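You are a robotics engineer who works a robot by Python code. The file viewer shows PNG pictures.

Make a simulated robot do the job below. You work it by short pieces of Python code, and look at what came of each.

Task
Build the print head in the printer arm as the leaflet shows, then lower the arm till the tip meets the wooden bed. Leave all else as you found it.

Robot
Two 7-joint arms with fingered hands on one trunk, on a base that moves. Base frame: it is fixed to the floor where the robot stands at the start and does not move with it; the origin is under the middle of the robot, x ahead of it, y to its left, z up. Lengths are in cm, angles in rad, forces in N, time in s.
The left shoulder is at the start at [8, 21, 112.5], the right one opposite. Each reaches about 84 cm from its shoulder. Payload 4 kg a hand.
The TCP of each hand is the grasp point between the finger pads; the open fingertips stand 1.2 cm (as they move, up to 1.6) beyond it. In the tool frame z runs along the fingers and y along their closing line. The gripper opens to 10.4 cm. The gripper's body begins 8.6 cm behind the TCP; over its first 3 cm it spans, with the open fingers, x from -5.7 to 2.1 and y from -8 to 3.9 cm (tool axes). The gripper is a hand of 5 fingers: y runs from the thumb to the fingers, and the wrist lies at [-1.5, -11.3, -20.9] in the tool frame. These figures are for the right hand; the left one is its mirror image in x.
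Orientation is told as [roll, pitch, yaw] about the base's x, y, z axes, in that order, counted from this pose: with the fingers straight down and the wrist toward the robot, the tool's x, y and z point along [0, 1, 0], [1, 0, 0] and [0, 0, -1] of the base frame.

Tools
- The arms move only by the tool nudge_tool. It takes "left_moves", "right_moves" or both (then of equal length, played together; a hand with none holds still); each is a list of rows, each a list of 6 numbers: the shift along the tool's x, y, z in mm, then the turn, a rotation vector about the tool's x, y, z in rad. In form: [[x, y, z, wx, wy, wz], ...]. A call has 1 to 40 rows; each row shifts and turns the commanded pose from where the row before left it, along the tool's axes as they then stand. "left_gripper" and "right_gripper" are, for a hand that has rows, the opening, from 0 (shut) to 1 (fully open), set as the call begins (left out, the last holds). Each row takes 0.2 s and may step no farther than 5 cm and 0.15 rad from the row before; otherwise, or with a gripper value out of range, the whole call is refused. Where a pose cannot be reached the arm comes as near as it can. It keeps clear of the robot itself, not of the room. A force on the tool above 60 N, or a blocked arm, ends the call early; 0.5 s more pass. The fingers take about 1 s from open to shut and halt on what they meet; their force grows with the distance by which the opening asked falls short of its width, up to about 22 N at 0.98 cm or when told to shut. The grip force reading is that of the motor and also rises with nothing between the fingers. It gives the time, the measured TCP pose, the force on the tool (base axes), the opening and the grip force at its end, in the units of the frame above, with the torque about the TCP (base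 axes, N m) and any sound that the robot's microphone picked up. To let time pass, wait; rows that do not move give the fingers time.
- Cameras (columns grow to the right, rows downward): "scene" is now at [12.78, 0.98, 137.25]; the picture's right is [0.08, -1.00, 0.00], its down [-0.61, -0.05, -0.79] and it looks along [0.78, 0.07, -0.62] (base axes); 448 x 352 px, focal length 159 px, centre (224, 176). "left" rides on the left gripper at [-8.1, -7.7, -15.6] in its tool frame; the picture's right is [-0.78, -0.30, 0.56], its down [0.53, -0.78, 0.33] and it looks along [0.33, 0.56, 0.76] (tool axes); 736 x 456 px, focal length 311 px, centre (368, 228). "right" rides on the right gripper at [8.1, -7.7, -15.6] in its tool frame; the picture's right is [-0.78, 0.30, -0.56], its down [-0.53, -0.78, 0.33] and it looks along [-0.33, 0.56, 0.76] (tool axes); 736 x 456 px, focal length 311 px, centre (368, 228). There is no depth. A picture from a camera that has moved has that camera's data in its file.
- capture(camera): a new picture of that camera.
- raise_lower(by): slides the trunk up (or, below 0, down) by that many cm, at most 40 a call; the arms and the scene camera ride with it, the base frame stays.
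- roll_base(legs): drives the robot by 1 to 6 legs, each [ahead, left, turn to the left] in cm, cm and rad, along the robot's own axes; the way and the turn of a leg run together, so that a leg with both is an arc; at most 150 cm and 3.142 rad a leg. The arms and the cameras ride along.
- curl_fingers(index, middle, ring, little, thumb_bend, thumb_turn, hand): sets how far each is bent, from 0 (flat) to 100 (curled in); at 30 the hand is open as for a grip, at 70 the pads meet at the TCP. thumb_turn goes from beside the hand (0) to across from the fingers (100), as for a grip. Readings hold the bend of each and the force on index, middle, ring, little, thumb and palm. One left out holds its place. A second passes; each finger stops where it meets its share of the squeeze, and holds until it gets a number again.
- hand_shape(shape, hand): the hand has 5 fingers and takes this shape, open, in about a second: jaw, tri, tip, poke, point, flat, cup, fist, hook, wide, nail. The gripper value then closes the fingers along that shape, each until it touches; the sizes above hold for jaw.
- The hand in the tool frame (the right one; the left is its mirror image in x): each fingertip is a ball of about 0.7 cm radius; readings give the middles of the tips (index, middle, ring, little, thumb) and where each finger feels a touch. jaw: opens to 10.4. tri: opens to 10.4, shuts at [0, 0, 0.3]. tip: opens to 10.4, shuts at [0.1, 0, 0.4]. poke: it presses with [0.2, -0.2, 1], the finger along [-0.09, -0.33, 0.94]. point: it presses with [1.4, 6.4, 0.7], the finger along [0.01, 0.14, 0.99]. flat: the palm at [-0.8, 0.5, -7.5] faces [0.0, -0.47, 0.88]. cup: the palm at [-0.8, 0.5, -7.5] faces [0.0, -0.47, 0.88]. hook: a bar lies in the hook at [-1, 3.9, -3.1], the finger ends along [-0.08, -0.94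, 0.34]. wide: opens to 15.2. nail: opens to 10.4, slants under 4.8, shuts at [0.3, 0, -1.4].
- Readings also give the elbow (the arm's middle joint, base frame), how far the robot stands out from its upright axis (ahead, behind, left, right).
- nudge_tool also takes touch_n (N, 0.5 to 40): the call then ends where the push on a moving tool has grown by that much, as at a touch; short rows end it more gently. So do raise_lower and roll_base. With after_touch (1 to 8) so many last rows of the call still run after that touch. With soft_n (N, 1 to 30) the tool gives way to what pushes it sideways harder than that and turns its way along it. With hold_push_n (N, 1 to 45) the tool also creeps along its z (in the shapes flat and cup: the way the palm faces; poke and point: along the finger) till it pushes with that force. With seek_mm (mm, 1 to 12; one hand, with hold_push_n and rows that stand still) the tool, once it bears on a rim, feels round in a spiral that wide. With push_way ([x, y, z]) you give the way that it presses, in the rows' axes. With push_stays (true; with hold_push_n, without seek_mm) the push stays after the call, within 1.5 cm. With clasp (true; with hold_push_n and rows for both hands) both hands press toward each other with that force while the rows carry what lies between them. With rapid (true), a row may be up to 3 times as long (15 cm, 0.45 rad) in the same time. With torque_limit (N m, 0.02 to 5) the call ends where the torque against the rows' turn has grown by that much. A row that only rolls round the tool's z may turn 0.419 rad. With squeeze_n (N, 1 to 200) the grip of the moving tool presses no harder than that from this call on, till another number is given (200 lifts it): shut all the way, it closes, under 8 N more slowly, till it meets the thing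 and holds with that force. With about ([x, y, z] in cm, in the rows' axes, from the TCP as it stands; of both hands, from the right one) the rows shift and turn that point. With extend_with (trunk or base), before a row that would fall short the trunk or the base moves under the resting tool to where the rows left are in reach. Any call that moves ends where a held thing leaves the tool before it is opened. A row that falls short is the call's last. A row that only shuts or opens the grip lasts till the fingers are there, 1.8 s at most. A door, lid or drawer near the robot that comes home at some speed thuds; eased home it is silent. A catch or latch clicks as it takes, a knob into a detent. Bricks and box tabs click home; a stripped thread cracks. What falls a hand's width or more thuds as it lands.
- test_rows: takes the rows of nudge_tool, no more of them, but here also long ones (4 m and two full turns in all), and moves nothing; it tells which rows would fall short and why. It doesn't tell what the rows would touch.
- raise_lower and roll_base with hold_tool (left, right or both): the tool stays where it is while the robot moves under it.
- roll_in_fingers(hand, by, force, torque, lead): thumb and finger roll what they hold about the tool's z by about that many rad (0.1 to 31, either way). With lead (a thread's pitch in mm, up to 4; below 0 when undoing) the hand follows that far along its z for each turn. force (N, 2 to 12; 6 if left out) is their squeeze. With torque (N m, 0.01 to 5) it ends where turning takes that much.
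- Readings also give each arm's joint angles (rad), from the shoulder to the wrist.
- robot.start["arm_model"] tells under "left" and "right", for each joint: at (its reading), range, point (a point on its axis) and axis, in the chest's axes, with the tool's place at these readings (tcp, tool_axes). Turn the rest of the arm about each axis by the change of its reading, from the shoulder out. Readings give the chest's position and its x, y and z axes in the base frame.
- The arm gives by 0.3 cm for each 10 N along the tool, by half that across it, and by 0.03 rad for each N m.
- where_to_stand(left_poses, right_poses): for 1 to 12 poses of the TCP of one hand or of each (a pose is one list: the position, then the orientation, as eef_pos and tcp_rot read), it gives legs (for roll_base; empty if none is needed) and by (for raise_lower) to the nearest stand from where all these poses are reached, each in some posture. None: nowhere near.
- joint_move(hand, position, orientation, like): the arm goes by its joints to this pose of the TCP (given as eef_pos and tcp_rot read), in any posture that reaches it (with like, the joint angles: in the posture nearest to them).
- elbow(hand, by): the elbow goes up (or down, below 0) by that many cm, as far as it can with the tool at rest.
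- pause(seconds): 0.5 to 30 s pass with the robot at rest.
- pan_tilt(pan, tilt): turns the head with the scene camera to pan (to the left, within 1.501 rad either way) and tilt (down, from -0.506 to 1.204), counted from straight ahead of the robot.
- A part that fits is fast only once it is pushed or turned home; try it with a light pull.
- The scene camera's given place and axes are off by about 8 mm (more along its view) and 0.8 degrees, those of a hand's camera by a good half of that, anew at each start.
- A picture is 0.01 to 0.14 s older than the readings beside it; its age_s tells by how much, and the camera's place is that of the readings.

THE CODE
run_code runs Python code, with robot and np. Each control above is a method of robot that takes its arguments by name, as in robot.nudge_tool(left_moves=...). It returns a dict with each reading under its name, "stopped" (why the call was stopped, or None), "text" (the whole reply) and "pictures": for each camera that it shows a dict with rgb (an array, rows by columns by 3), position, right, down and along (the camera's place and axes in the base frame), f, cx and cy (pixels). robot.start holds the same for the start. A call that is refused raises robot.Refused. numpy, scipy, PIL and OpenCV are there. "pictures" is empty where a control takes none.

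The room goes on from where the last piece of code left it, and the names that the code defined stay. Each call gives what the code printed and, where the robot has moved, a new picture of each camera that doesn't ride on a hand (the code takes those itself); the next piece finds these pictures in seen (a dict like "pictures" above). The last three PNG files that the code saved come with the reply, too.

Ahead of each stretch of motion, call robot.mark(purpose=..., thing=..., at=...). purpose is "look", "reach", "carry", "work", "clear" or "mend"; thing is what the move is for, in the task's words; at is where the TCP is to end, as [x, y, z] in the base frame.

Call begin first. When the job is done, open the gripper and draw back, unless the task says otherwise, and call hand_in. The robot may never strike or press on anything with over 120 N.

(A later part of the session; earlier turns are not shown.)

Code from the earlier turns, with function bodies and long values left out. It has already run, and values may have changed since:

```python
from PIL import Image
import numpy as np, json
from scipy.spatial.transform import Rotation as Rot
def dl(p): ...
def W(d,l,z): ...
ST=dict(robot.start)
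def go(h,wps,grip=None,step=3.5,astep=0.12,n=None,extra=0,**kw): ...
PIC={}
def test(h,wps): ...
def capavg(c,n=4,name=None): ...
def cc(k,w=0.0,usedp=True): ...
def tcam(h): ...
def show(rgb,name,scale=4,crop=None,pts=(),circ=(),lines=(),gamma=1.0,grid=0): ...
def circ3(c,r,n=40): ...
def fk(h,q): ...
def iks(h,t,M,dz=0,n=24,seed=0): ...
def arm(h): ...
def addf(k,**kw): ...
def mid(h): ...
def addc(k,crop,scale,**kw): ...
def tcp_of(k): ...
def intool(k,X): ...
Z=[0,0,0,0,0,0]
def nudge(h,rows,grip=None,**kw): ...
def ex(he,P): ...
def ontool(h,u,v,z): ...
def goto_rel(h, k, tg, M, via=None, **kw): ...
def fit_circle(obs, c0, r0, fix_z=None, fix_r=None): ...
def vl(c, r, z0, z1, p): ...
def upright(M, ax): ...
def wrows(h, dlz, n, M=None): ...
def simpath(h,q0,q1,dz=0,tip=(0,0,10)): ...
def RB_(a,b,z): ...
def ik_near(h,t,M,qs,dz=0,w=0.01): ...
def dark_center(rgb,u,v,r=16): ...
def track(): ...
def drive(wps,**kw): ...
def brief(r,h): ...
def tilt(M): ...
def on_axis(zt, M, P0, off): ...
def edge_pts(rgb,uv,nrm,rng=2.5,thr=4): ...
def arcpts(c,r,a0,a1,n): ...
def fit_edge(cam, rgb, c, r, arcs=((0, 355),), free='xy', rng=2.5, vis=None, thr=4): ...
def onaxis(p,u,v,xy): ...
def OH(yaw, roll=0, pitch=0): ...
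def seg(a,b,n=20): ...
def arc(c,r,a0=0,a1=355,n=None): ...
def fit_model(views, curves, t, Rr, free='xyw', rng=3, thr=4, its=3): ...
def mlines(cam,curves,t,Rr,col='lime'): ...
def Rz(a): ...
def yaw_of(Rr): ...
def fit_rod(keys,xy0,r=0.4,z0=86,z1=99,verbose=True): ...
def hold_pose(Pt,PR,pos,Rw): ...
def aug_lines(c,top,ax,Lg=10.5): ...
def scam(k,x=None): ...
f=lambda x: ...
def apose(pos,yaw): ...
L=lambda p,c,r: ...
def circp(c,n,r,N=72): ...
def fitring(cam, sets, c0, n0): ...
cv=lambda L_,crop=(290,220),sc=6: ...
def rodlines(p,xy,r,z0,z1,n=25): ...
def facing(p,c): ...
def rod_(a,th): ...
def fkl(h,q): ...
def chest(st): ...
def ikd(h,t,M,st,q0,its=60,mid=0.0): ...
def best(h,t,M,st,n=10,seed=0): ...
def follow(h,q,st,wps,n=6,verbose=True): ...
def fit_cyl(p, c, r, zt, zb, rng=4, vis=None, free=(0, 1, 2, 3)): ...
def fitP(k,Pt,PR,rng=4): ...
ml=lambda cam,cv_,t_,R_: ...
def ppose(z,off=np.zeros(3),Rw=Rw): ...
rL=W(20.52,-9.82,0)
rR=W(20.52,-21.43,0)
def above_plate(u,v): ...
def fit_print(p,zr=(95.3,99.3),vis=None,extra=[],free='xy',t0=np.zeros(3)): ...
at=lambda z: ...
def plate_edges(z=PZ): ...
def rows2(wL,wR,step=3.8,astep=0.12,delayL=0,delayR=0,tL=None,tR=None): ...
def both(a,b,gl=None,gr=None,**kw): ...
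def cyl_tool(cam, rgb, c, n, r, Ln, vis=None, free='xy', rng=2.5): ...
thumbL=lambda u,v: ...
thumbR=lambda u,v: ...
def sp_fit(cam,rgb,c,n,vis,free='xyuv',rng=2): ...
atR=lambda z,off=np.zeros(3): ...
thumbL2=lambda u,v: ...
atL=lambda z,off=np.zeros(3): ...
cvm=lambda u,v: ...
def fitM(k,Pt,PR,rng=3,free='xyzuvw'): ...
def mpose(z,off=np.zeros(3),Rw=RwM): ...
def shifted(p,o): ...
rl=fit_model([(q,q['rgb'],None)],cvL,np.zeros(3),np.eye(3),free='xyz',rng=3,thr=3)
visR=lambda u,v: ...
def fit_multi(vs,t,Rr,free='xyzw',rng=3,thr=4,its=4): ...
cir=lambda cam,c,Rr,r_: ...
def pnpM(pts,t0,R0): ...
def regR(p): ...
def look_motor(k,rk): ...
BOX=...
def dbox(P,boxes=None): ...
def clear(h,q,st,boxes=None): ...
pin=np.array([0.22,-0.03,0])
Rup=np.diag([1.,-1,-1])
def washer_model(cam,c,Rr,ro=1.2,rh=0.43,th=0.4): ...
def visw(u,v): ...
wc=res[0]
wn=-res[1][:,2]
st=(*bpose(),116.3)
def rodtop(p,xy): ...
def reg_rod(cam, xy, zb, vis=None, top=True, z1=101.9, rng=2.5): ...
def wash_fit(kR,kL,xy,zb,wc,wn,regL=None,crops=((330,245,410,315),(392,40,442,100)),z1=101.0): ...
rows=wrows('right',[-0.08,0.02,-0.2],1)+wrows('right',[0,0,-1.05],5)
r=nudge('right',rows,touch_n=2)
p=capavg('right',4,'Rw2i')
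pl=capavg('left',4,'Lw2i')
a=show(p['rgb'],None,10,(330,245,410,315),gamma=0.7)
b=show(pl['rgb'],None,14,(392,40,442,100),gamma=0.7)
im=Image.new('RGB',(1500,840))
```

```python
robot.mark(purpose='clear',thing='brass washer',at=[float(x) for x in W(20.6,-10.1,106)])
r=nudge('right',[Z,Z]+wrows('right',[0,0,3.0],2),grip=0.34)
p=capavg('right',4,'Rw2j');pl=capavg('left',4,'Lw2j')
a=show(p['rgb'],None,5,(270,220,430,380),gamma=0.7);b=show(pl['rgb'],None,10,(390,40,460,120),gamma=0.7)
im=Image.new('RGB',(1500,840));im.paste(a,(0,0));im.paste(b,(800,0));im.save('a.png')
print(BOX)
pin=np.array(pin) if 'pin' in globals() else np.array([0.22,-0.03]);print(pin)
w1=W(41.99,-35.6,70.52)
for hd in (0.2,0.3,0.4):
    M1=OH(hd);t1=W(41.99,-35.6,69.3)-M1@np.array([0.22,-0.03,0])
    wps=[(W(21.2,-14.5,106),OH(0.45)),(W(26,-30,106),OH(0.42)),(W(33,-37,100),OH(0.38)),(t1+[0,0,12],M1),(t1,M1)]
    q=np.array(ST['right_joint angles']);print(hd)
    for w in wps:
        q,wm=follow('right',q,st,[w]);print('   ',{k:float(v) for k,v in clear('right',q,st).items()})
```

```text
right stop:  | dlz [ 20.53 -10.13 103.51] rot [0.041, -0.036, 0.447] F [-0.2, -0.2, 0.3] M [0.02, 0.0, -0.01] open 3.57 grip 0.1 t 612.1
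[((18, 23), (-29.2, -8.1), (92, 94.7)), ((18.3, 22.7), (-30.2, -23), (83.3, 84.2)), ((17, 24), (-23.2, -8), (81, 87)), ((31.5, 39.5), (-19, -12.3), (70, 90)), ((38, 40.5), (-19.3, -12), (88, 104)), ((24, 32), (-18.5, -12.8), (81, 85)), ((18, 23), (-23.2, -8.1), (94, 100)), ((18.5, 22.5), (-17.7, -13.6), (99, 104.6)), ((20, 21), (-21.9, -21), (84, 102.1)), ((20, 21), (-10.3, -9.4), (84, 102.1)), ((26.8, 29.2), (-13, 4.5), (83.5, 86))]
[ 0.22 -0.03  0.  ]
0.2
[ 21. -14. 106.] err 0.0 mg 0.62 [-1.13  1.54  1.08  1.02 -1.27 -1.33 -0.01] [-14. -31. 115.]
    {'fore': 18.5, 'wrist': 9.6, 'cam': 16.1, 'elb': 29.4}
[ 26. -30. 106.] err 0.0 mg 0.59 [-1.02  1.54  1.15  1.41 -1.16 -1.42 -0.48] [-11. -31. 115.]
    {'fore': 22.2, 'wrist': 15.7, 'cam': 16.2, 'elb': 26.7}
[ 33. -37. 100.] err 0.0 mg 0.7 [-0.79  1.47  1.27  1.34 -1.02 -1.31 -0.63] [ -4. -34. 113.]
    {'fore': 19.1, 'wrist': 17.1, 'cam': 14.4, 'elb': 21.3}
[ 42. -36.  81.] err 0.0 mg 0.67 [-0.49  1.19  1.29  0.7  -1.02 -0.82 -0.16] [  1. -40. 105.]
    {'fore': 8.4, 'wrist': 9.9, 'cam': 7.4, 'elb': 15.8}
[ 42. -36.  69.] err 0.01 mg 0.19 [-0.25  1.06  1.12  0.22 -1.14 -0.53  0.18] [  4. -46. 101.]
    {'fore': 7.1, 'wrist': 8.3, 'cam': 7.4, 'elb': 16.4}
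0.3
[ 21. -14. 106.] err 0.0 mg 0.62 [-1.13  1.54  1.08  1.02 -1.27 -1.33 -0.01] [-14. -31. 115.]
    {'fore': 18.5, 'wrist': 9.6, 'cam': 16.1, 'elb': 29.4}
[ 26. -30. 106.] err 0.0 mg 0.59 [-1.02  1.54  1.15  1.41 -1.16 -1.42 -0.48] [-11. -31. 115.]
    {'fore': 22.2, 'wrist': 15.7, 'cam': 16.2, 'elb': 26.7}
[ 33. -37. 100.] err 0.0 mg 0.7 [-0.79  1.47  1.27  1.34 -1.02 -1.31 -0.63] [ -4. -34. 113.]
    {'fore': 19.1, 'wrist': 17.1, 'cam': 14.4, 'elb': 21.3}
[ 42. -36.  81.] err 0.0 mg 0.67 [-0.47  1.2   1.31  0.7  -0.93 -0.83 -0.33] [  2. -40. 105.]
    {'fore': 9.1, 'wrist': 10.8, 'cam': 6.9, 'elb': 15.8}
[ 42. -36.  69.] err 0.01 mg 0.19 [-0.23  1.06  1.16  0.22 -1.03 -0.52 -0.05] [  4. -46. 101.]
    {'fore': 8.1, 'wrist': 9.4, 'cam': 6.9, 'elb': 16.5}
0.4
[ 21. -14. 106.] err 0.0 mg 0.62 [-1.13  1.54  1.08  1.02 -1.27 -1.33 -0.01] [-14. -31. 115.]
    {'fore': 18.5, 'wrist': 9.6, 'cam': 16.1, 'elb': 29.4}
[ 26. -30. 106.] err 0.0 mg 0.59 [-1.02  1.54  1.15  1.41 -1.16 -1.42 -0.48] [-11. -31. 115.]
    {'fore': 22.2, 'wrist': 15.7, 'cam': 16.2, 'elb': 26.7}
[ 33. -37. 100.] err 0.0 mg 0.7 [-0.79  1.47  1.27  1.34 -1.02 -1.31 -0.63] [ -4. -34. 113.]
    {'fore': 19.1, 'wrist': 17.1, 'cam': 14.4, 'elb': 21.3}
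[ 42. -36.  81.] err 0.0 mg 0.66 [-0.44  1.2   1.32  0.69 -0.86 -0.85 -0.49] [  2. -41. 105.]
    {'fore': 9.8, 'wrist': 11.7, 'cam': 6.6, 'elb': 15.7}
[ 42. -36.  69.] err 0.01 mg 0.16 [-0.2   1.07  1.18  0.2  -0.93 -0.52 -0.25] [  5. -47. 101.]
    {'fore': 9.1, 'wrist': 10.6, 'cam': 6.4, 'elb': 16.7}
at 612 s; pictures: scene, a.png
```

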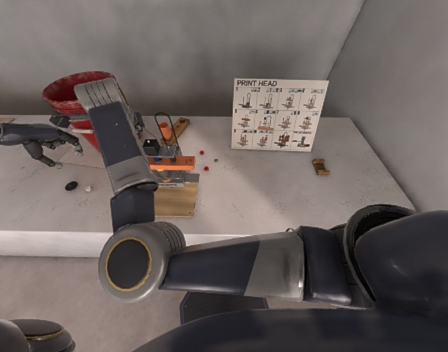

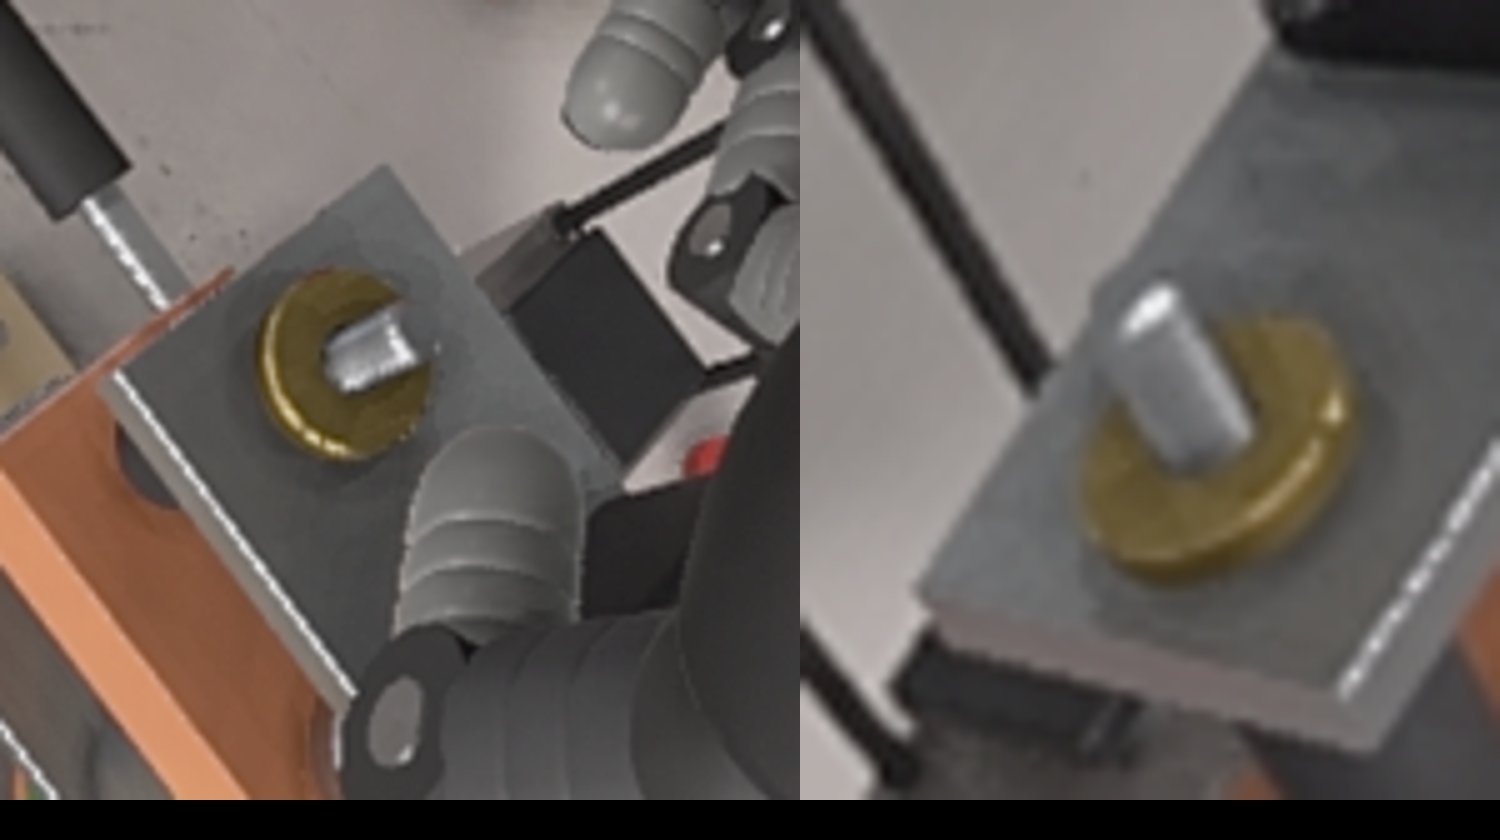

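```python
M1=OH(0.35);t1=W(41.99,-35.6,69.3)-M1@np.array([0.22,-0.03,0])
wps=[(W(20.8,-11.5,106),OH(0.45)),(W(26,-30,106),OH(0.42)),(W(33,-37,100),OH(0.38)),(t1+[0,0,12],M1),(t1+[0,0,2.2],M1)]
r=test('right',wps+[(t1,M1)])
if 'every row is in reach' in r['text']:
    robot.mark(purpose='reach',thing='brass washer',at=[float(x) for x in t1])
    r=go('right',wps,step=3.8,extra=1)
    p=capavg('right',4,'Rw1a');cam=cc('Rw1a',0.3)
    cv_=washer_model(cam,w1,np.eye(3));res=fit_model([(cam,cam['rgb'],None)],cv_,w1,np.eye(3),free='xy',rng=4,its=4)
    print(dl(res[0]),res[2:],'in tool',intool('Rw1a',res[0]).round(2),dl(tcp_of('Rw1a')[0]),ST['chest position'])
    show(p['rgb'],'a.png',5,(280,200,460,360),gamma=0.7,lines=ml(cam,cv_,res[0],res[1]))
```

```text
every row is in reach
right fingertips at the last pose, as now bent (base frame): [[99.1, 0.0, 70.5], [97.6, -2.7, 73.8], [98.4, -4.1, 74.6], [99.0, -5.1, 75.3], [95.2, -3.3, 70.6]]
right stop:  | dlz [ 42.21 -35.62  71.32] rot [-0.001, 0.001, 0.351] F [-0.6, 0.0, 0.5] M [0.01, -0.01, 0.0] open 3.57 grip 0.0 t 616.8
[ 42.03 -35.56  70.52] (0.37, 87, [0.006, 0.007]) in tool [ 0.2  -0.24  0.67] [ 42.32 -35.66  71.19] [31.3, -32.78, 116.98]
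at 617 s; pictures: scene, a.png
```

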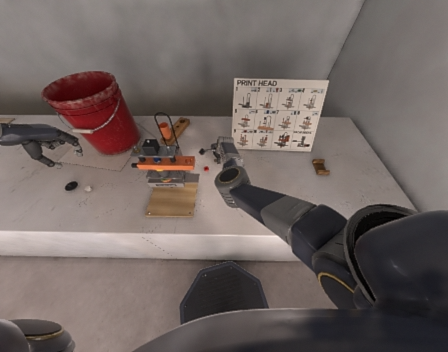

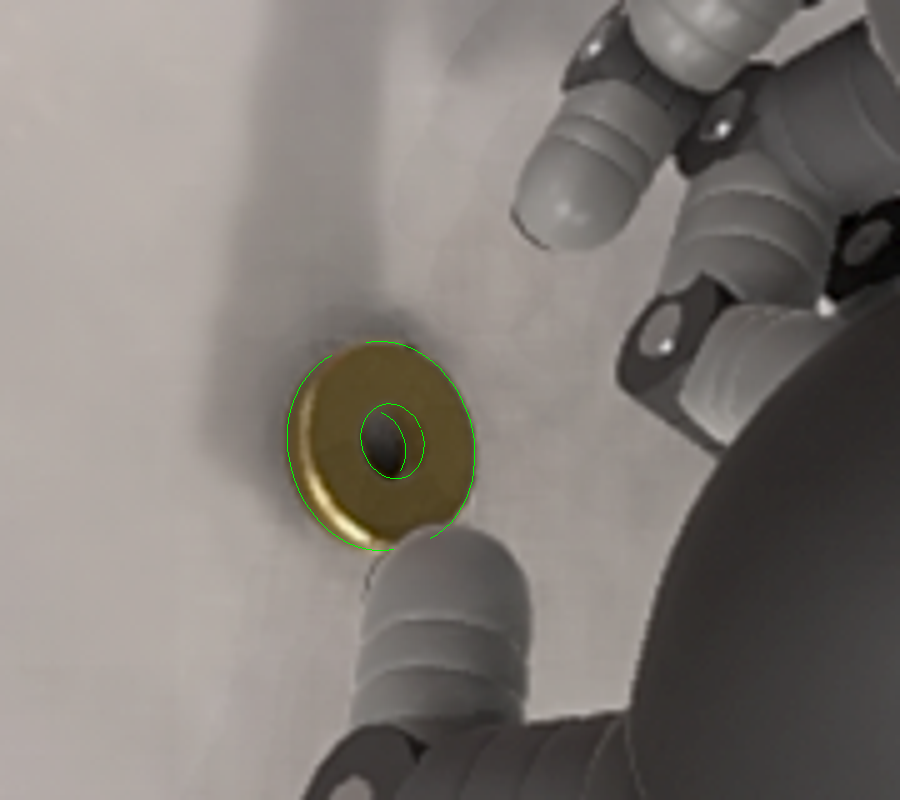

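```python
r=nudge('right',[[-0.5,-1.8,9,0,0,0],[0,0,8.5,0,0,0]])
r=nudge('right',[Z]*3,hold_push_n=3)
print(r['right_finger forces'],r.get('right_touch'))
p=capavg('right',4,'Rw1b');cam=tcam('right')
c0=np.array([0.22,0,-1.15]);cv_=washer_model(cam,c0,Rup);res=fit_model([(cam,p['rgb'],None)],cv_,c0,Rup,free='xy',rng=4,its=4)
print(res[0].round(2),res[2:])
show(p['rgb'],'a.png',5,(300,200,460,360),gamma=0.7,lines=ml(cam,cv_,res[0],res[1]))
```

```text
right stop:  | dlz [ 42.26 -35.6   69.56] rot [-0.001, 0.001, 0.351] F [-0.2, 0.7, -0.3] M [0.01, 0.0, -0.02] open 3.57 grip 0.0 t 617.7
right stop:  | dlz [ 42.46 -35.69  69.35] rot [-0.001, -0.004, 0.352] F [-1.9, 0.1, 3.3] M [0.05, -0.04, 0.02] open 3.57 grip 0.1 t 618.5
   right_mean force : [-0.18, 0.03, 1.18]
   right_touch : [[0.49, 2.09, -0.67], None, None, None, None]
[2.5, 0.1, 0.1, 0.0, 0.1, 0.0] [[0.49, 2.09, -0.67], None, None, None, None]
[ 0.13 -0.27 -1.15] (0.4, 78, [0.008, 0.006])
at 619 s; pictures: scene, a.png
```

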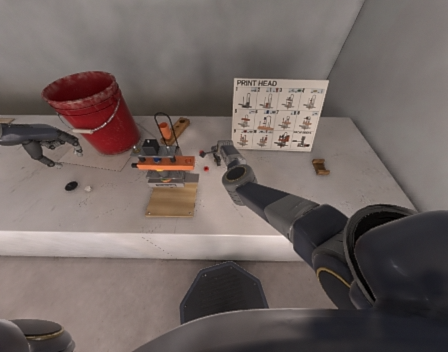

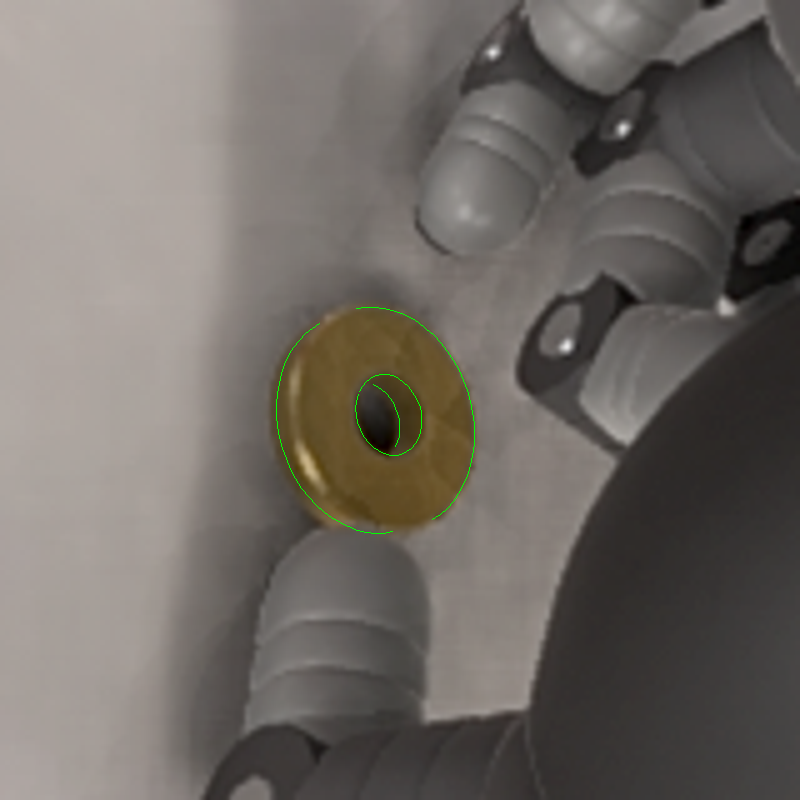

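```python
r=nudge('right',[Z]*4,grip=0,squeeze_n=5,hold_push_n=3)
print(r['right_finger forces'],r.get('right_touch'))
if r['right_opening']>1.5:
    robot.mark(purpose='carry',thing='brass washer',at=[float(x) for x in W(20.5,-21.6,100.4)])
    r=nudge('right',wrows('right',[0,0,3.2],4))
    print(r['right_finger forces'],r.get('right_touch'),r['right_fingertips'])
p=capavg('right',4,'Rw1c');cam=tcam('right');rgb=p['rgb']
c0=np.array([0.22,0,-1.05]);cv_=washer_model(cam,c0,Rup)
for free in ('xy','xyuv'):
    res=fit_model([(cam,rgb,visw)],cv_,c0,Rup,free=free,rng=3,its=4)
    print(free,res[0].round(2),(-res[1][:,2]).round(3),res[2:])
show(rgb,'a.png',10,(340,240,410,320),gamma=0.7,lines=ml(cam,cv_,res[0],res[1]))
```

```text
right stop:  | dlz [ 42.46 -35.71  69.35] rot [-0.001, -0.002, 0.352] F [-0.4, 0.2, 4.1] M [0.02, 0.02, 0.0] open 1.89 grip 4.7 t 619.8
   right_mean force : [0.26, 0.39, 3.15]
   right_touch : [[0.45, 1.31, -1.03], None, None, None, [0.06, -1.3, -0.96]]
[4.8, 0.0, 0.0, 0.1, 4.5, 0.1] [[0.45, 1.31, -1.03], None, None, None, [0.06, -1.3, -0.96]]
right stop:  | dlz [ 42.23 -35.81  72.37] rot [-0.003, 0.0, 0.352] F [0.0, 0.7, 0.5] M [0.05, 0.0, 0.0] open 1.7 grip 5.0 t 621.0
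   right_touch : [[0.3, 1.11, -0.96], None, None, None, [0.11, -1.14, -0.8]]
[5.0, 0.0, 0.0, 0.0, 5.1, 0.0] [[0.3, 1.11, -0.96], None, None, None, [0.11, -1.14, -0.8]] [[0.34, 1.4, -1.37], [-0.88, -0.29, -5.64], [-2.46, -0.64, -6.4], [-3.54, -0.53, -6.91], [0.26, -1.67, -1.53]]
xy [ 0.25  0.11 -1.05] [-0. -0.  1.] (0.46, 61, [0.007, 0.009])
xyuv [ 0.27  0.06 -1.05] [-0.09  0.05  0.99] (0.24, 74, [0.006, 0.007, 0.015, 0.015])
at 621 s; pictures: scene, a.png
```

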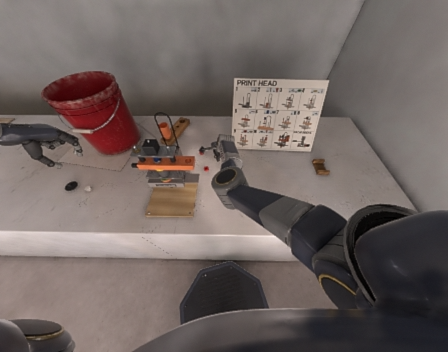

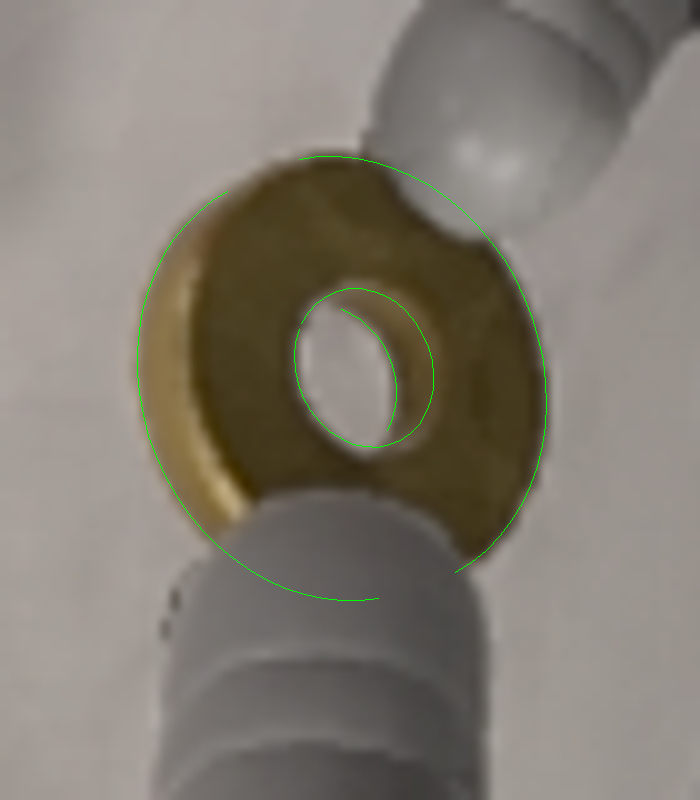

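```python
def washer_model(cam,c,Rr,ro=1.22,rh=0.45,th=0.5):
    pm=dict(position=Rr.T@(cam['position']-c));a0=facing(pm,np.zeros(3))
    return [arc([0,0,0],rh,0,355,36),arc([0,0,-th],rh,a0+125,a0+235,14),arc([0,0,-0.04],ro-0.02,a0+95,a0+265,30),arc([0,0,-th+0.04],ro-0.02,a0-80,a0+80,30)]
for k in ('Rw2h','Rw1c'):
    c0=np.array([0.28,0,-1.15]);cv_=washer_model(cam,c0,Rup)
    for free in ('xyzuv','xyuv'):
        res=fit_model([(cam,PIC[k]['rgb'],visw)],cv_,c0,Rup,free=free,rng=3,its=5)
        print(k,free,res[0].round(2),(-res[1][:,2]).round(3),res[2:])
wc=res[0];wn=-res[1][:,2];wb=wc+0.5*wn
Mw=OH(0.3);Mh=Mw@Rot.from_rotvec(0.7*Rot.from_matrix(Mw.T@upright(Mw,wn)).as_rotvec()).as_matrix()
tgt=np.array([*rR[:2],102.9])-Mh@wb;print(dl(tgt),wb)
wps=[(W(38,-37,88),OH(0.35)),(W(30,-33,101.5),Mw),(W(23,-25,104.5),Mh),(tgt+[0,0,1.5],Mh),(tgt,Mh)]
q=np.array(ST['right_joint angles'])
for w in wps:
    q,wm=follow('right',q,st,[w]);print('   ',{k:float(v) for k,v in clear('right',q,st).items()})
r=test('right',wps)
if 'every row is in reach' in r['text']:
    robot.mark(purpose='carry',thing='brass washer',at=[float(x) for x in tgt])
    r=go('right',wps,step=3.0,extra=1)
    p=capavg('right',4,'Rw1d');cam=cc('Rw1d',0.3)
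    show(p['rgb'],'a.png',4,(230,160,480,400),gamma=0.7,lines=rodtop(cam,rR))
```

```text
Rw2h xyzuv [ 0.21  0.15 -1.05] [-0.07 -0.07  0.99] (0.21, 79, [0.03, 0.042, 0.066, 0.015, 0.013])
Rw2h xyuv [ 0.26  0.09 -1.15] [-0.06 -0.07  0.99] (0.21, 78, [0.005, 0.008, 0.017, 0.012])
Rw1c xyzuv [ 0.18  0.13 -0.96] [-0.05  0.06  1.  ] (0.25, 86, [0.033, 0.037, 0.078, 0.017, 0.015])
Rw1c xyuv [ 0.27  0.03 -1.15] [-0.02  0.05  1.  ] (0.27, 86, [0.006, 0.007, 0.018, 0.013])
[ 20.52 -21.7  102.25] [ 0.26  0.05 -0.65]
[ 38. -37.  88.] err 0.0 mg 0.91 [-0.64  1.25  1.32  1.08 -0.86 -1.06 -0.54] [ -2. -37. 106.]
    {'fore': 12.3, 'wrist': 11.3, 'cam': 7.8, 'elb': 17.7}
[ 30. -33. 102.] err 0.0 mg 0.67 [-0.91  1.43  1.17  1.37 -1.08 -1.34 -0.4 ] [ -8. -32. 111.]
    {'fore': 18.8, 'wrist': 14.3, 'cam': 13.1, 'elb': 23.2}
[ 23. -25. 104.] err 0.0 mg 0.6 [-1.12  1.49  1.1   1.34 -1.25 -1.4  -0.17] [-14. -31. 113.]
    {'fore': 19.6, 'wrist': 11.8, 'cam': 13.8, 'elb': 28.6}
[ 21. -22. 104.] err 0.0 mg 0.62 [-1.19  1.47  1.1   1.31 -1.28 -1.39 -0.06] [-16. -31. 112.]
    {'fore': 18.5, 'wrist': 9.6, 'cam': 13.9, 'elb': 30.4}
[ 21. -22. 102.] err 0.0 mg 0.64 [-1.2   1.44  1.12  1.32 -1.26 -1.36 -0.06] [-16. -31. 111.]
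    {'fore': 17.2, 'wrist': 8.3, 'cam': 12.6, 'elb': 30.4}
every row is in reach
right fingertips at the last pose, as now bent (base frame): [[73.0, 5.0, 103.7], [72.5, 3.0, 108.0], [73.3, 1.5, 108.7], [74.0, 0.6, 109.2], [70.5, 3.0, 103.9]]
right stop:  | dlz [ 20.38 -21.93 102.63] rot [0.014, 0.038, 0.299] F [-1.1, 0.1, -0.9] M [0.0, 0.01, -0.03] open 1.7 grip 4.3 t 625.5
   right_touch : [[-0.03, 1.16, -0.96], None, None, None, [-0.07, -1.2, -0.78]]
at 625 s; pictures: scene, a.png
```

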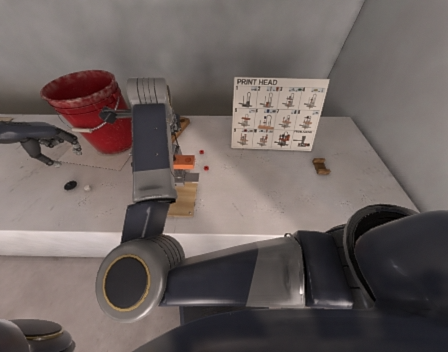

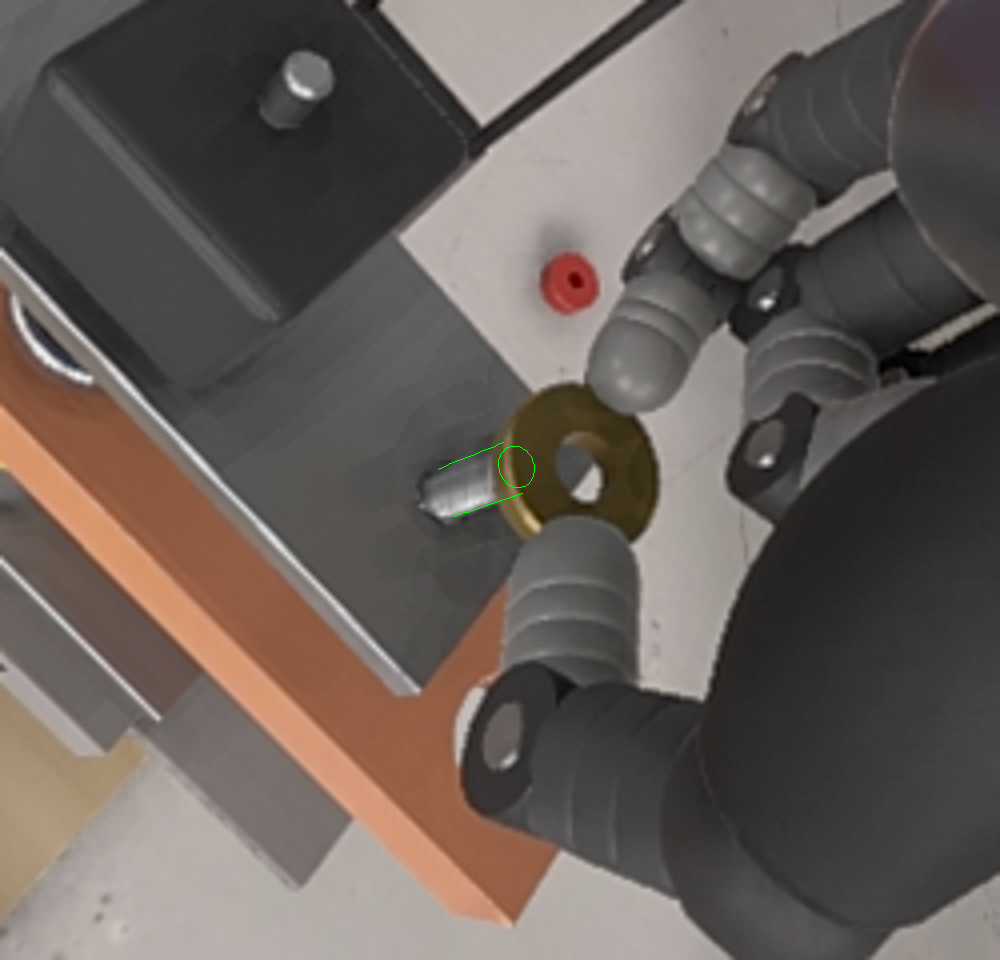

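```python
cam=cc('Rw1d',0.3)
def zpl(l): return 99.87+(l+9.82)/11.61*0.09
def PW(d,l,dz=0): return W(d,l,zpl(l)+dz)
d0,d1,l0,l1=20.52-2.45,20.52+2.45,-15.625-7.47,-15.625+7.47
plate=[seg(PW(d0,l0),PW(d0,l1),30),seg(PW(d1,l0),PW(d1,l1),30),seg(PW(d0,l0),PW(d1,l0),12),seg(PW(d0,l1),PW(d1,l1),12)]
lines=ml(cam,plate,np.zeros(3),np.eye(3))+rodtop(cam,rR)+rodtop(cam,rL)+[L(cam,W(20.52,-15.625,104.5),0.28),L(cam,W(20.52,-9.82,100.37),1.22),L(cam,W(20.52,-27.07,94.64),1.25)]
show(cam['rgb'],'a.png',3,(100,30,480,420),gamma=0.7,lines=lines)
t,M=tcp_of('Rw1d');print(dl(t),dl(t+M@wb))
```

```text
[ 20.4  -22.01 102.5 ] [ 20.4  -21.74 103.15]
at 625 s; pictures: a.png
```

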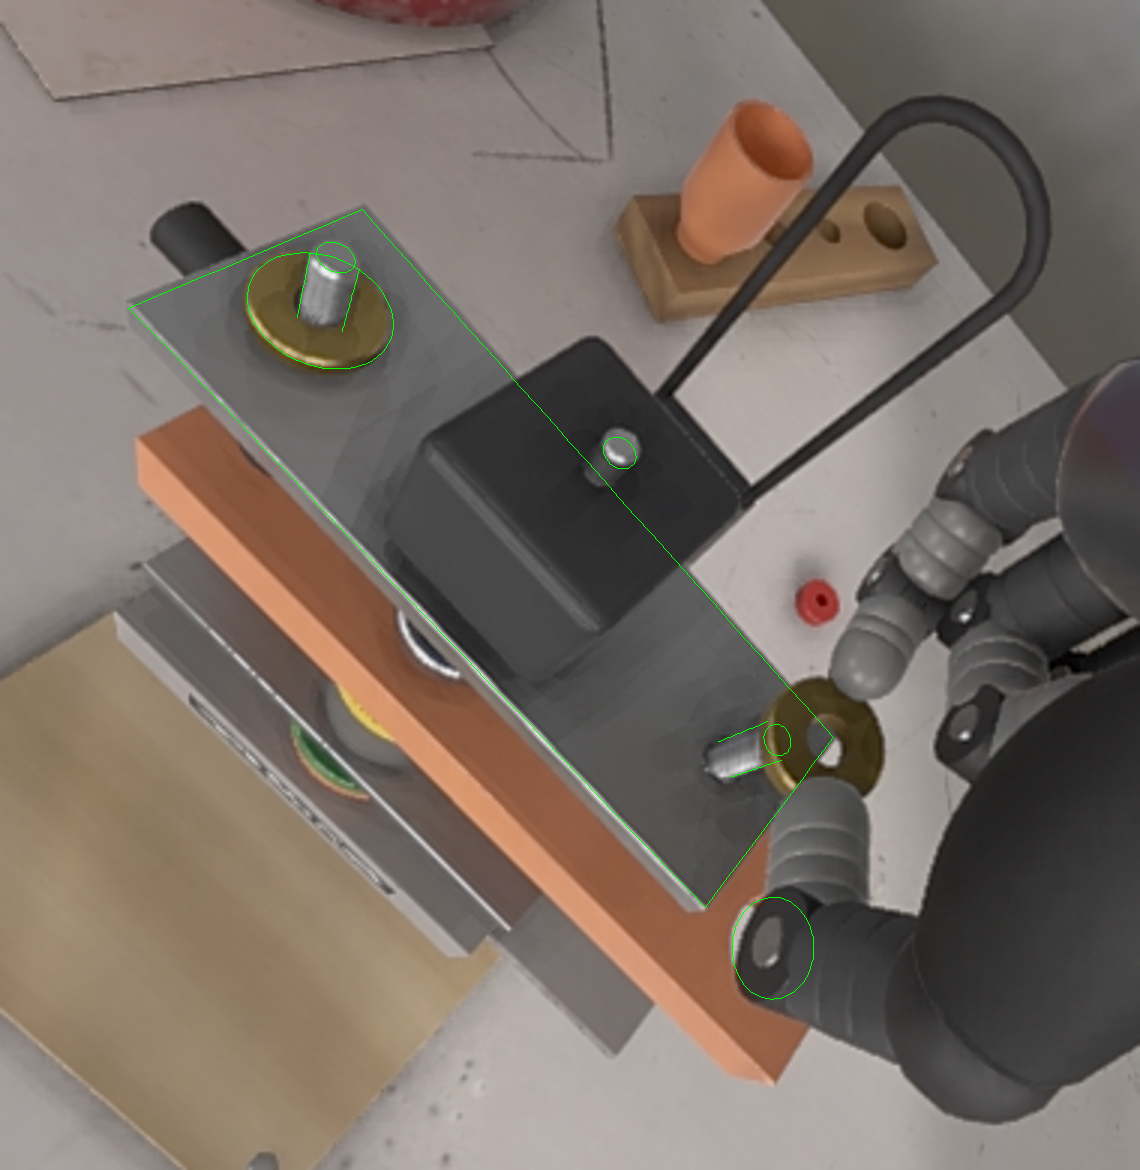

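```python
def rodcv(cam,xy,zb,z1,top=False,foot=True):
    a0=facing(cam,xy);cv_=rodlines(cam,xy,0.39,zb+0.1,z1,12)
    if foot: cv_.append(arc([xy[0],xy[1],zb],0.40,a0-70,a0+70,10))
    if top: cv_.append(arc([xy[0],xy[1],102.0],0.34,a0+110,a0+250,10))
    return cv_
e=0.04
pl2=[seg(PW(d1+e,-22),PW(d1+e,-19.6),12),seg(PW(d1+e,-13),PW(d1+e,-8.5),15),seg(PW(d0+0.2,l0-e),PW(d0+2,l0-e),10),seg(PW(d0+0.3,l1+e),PW(d1-0.3,l1+e),12),seg(PW(d0-e,l0+0.3,-0.47),PW(d0-e,l1-0.3,-0.47),30)]
for nm,cv_ in (('rods',rodcv(cam,rR,99.78,101.4)+rodcv(cam,rL,100.37,101.9,top=True)),('all',rodcv(cam,rR,99.78,101.4)+rodcv(cam,rL,100.37,101.9,top=True)+pl2)):
    for free in ('xy','xyz'):
        res=fit_model([(cam,cam['rgb'],None)],cv_,np.zeros(3),np.eye(3),free=free,rng=2.5,its=4);o=res[0]
        print(nm,free,(dl(o)-dl(np.zeros(3))).round(2),res[2:],'bottom',dl(t-o+M@wb))
show(cam['rgb'],'a.png',4,(130,80,410,350),gamma=0.7,lines=ml(cam,cv_,res[0],res[1]))
oR,iR,lnR=reg_rod(cam,rR,99.78,top=False,z1=101.4);print(dl(t-oR+M@wb),iR)
tc=tcam('right');cv_=washer_model(tc,wc,Rup);rs=fit_model([(tc,cam['rgb'],visw)],cv_,wc,Rup,free='xyuv',rng=3,its=5);print(rs[0],-rs[1][:,2],rs[2:])
```

```text
rods xy [0.03 0.01 0.  ] (0.13, 60, [0.005, 0.005]) bottom [ 20.38 -21.75 103.15]
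rods xyz [0.02 0.   0.03] (0.13, 58, [0.005, 0.006, 0.014]) bottom [ 20.39 -21.75 103.12]
all xy [0.03 0.01 0.  ] (0.25, 104, [0.004, 0.005]) bottom [ 20.37 -21.76 103.15]
all xyz [0.03 0.01 0.09] (0.27, 111, [0.006, 0.007, 0.014]) bottom [ 20.38 -21.76 103.06]
[ 20.32 -21.71 103.15] (0.23, 29, [0.014, 0.006])
[ 0.33  0.02 -1.15] [-0.1   0.03  0.99] (0.25, 70, [0.006, 0.007, 0.015, 0.014])
at 625 s; pictures: a.png
```

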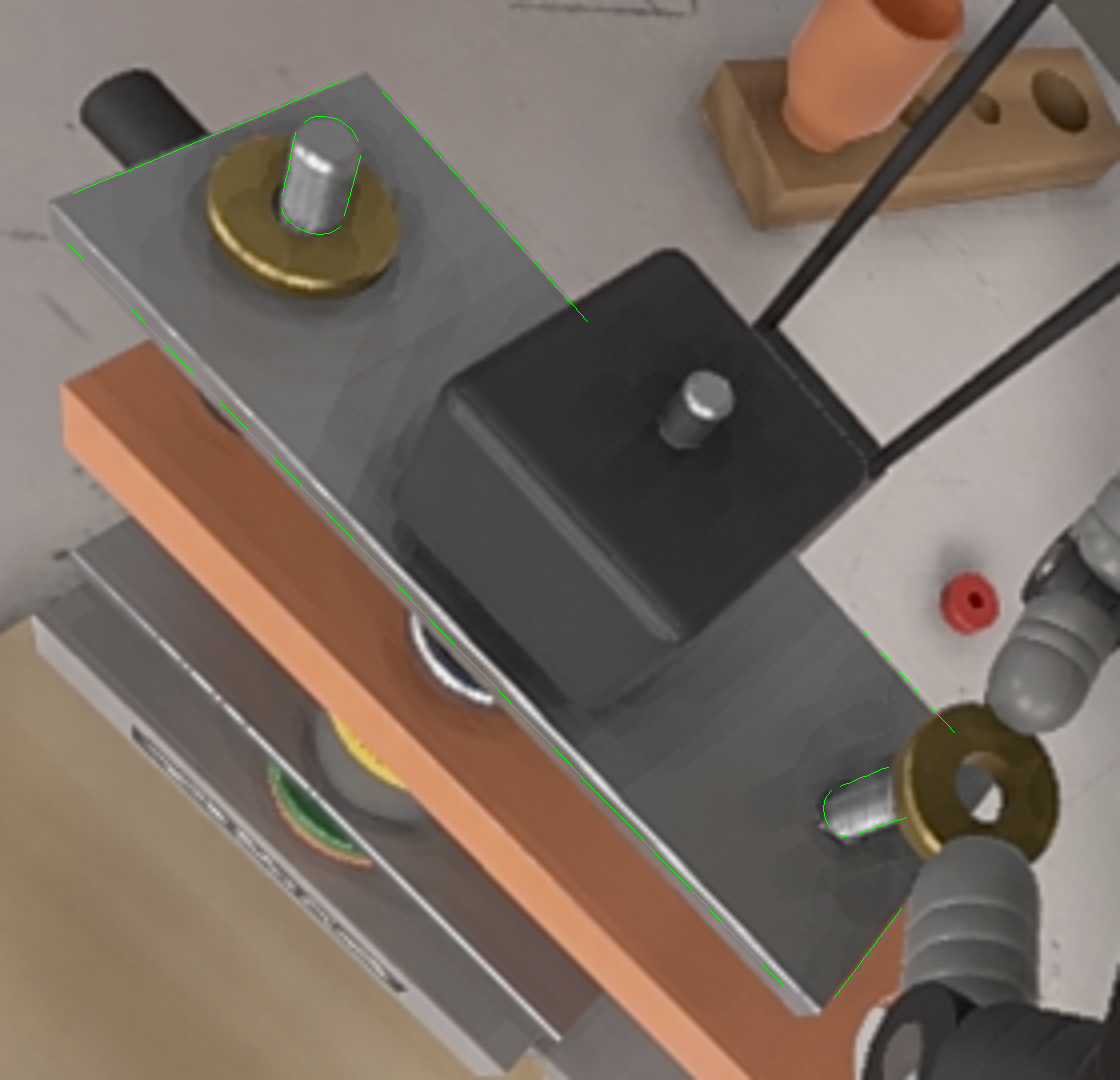

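```python
wc=np.array([0.30,0.03,-1.12]);wn=np.array([-0.06,0.04,0.997]);wb=wc+0.5*wn
r=nudge('right',wrows('right',[0.14,0.30,-0.65],2)+[Z])
def reg_top(k,z1R=101.0,zbR=99.78,zbL=100.37,useL=True,free='xyz'):
    cam=cc(k,0.3)
    cv_=rodcv(cam,rR,zbR,z1R)+(rodcv(cam,rL,zbL,101.9,top=True) if useL else [])
    res=fit_model([(cam,cam['rgb'],None)],cv_,np.zeros(3),np.eye(3),free=free,rng=3,its=4)
    return res[0],res[2:],ml(cam,cv_,res[0],res[1])
p=capavg('right',4,'Rw1e');t,M=tcp_of('Rw1e')
for free in ('xy','xyz'):
    o,i_,ln=reg_top('Rw1e',free=free);print(free,(dl(o)-dl(np.zeros(3))).round(2),i_,'bottom',dl(t-o+M@wb))
show(p['rgb'],'a.png',4,(130,80,410,350),gamma=0.7,lines=ln)
```

```text
right stop:  | dlz [ 20.52 -21.47 101.81] rot [0.014, 0.038, 0.299] F [0.5, 0.4, -0.7] M [0.01, 0.03, -0.01] open 1.7 grip 5.0 t 626.1
   right_touch : [[0.0, 1.05, -0.88], None, None, None, [0.01, -1.3, -0.79]]
xy [0.02 0.04 0.  ] (0.24, 54, [0.005, 0.007]) bottom [ 20.52 -21.23 102.4 ]
xyz [0.01 0.04 0.02] (0.24, 56, [0.006, 0.007, 0.019]) bottom [ 20.52 -21.23 102.38]
at 626 s; pictures: scene, a.png
```

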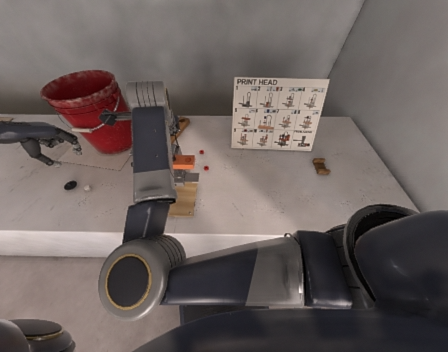

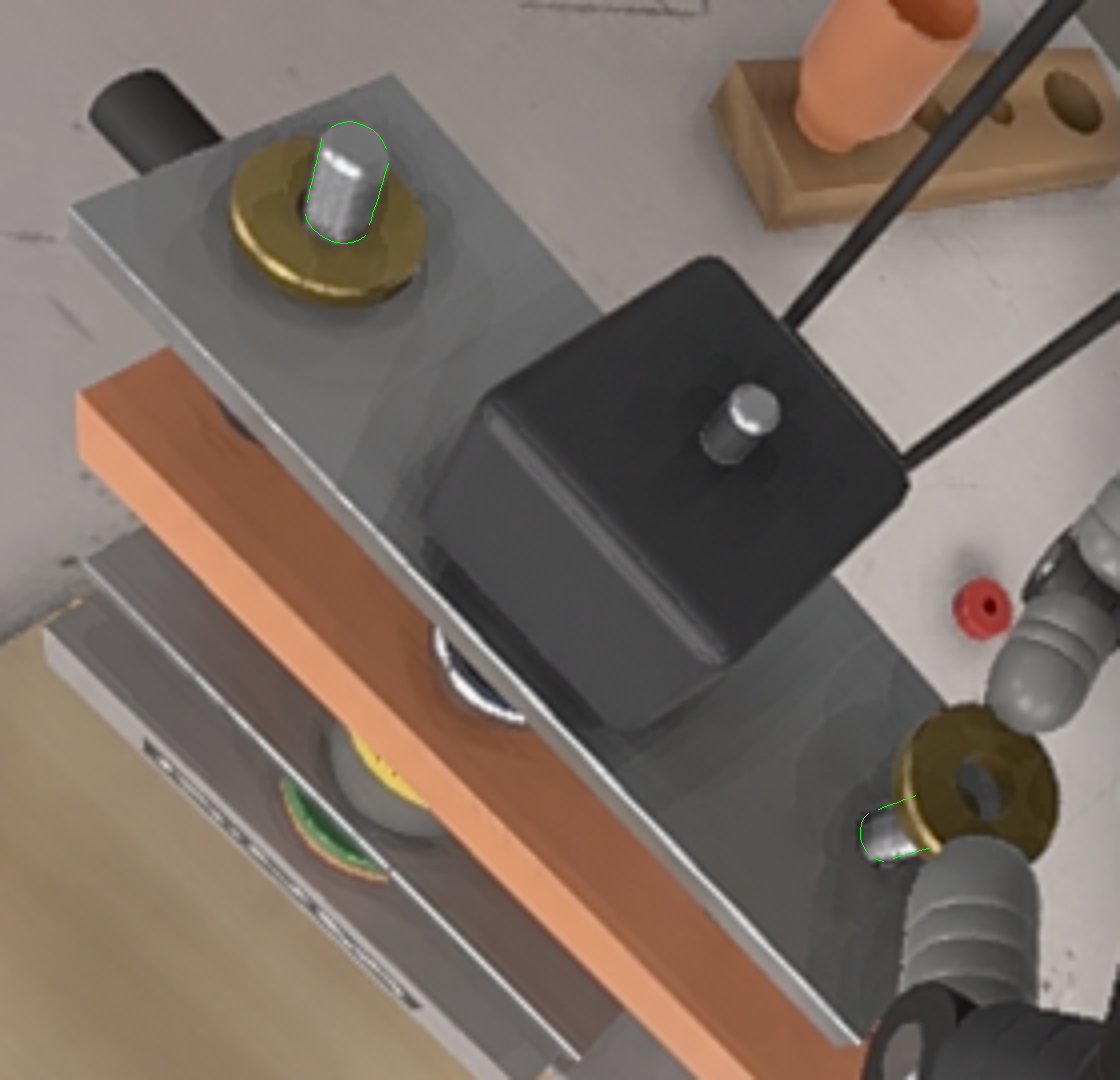

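```python
r=nudge('right',wrows('right',[0.0,-0.2,-0.1],1)+[Z])
p=capavg('right',4,'Rw1f');t,M=tcp_of('Rw1f')
o,i_,ln=reg_top('Rw1f',z1R=100.8);b=dl(t-o+M@wb);print((dl(o)-dl(np.zeros(3))).round(2),i_,'bottom',b)
err=np.array([20.52,-21.43])-b[:2]
if np.linalg.norm(err)<0.16:
    r=nudge('right',wrows('right',[*(0.7*err),-0.15],1)+wrows('right',[0,0,-1.75],7),touch_n=2)
    print(r['right_finger forces'],r.get('right_touch'))
    p=capavg('right',4,'Rw1g')
show(p['rgb'],'a.png',8,(310,225,420,325),gamma=0.7)
```

```text
right stop:  | dlz [ 20.57 -21.66 101.7 ] rot [0.014, 0.036, 0.299] F [0.5, 0.2, -1.1] M [-0.01, 0.0, 0.0] open 1.7 grip 4.8 t 626.6
   right_touch : [[-0.05, 1.08, -0.89], None, None, None, [0.03, -1.12, -0.79]]
[-0.   -0.01  0.1 ] (0.24, 59, [0.006, 0.006, 0.014]) bottom [ 20.53 -21.42 102.17]
right stop: stopped in row 8 (right hand): the force on the tool changed by as muc | dlz [ 20.67 -21.7  100.26] rot [0.014, 0.036, 0.299] F [-0.6, -1.1, -0.5] M [0.0, -0.06, -0.02] open 1.69 grip 5.2 t 628.7
   right_touch : [[-0.03, 0.98, -0.82], None, None, None, [-0.03, -1.17, -0.75]]
[5.4, 0.0, 0.0, 0.0, 5.8, 0.0] [[-0.03, 0.98, -0.82], None, None, None, [-0.03, -1.17, -0.75]]
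at 629 s; pictures: scene, a.png
```

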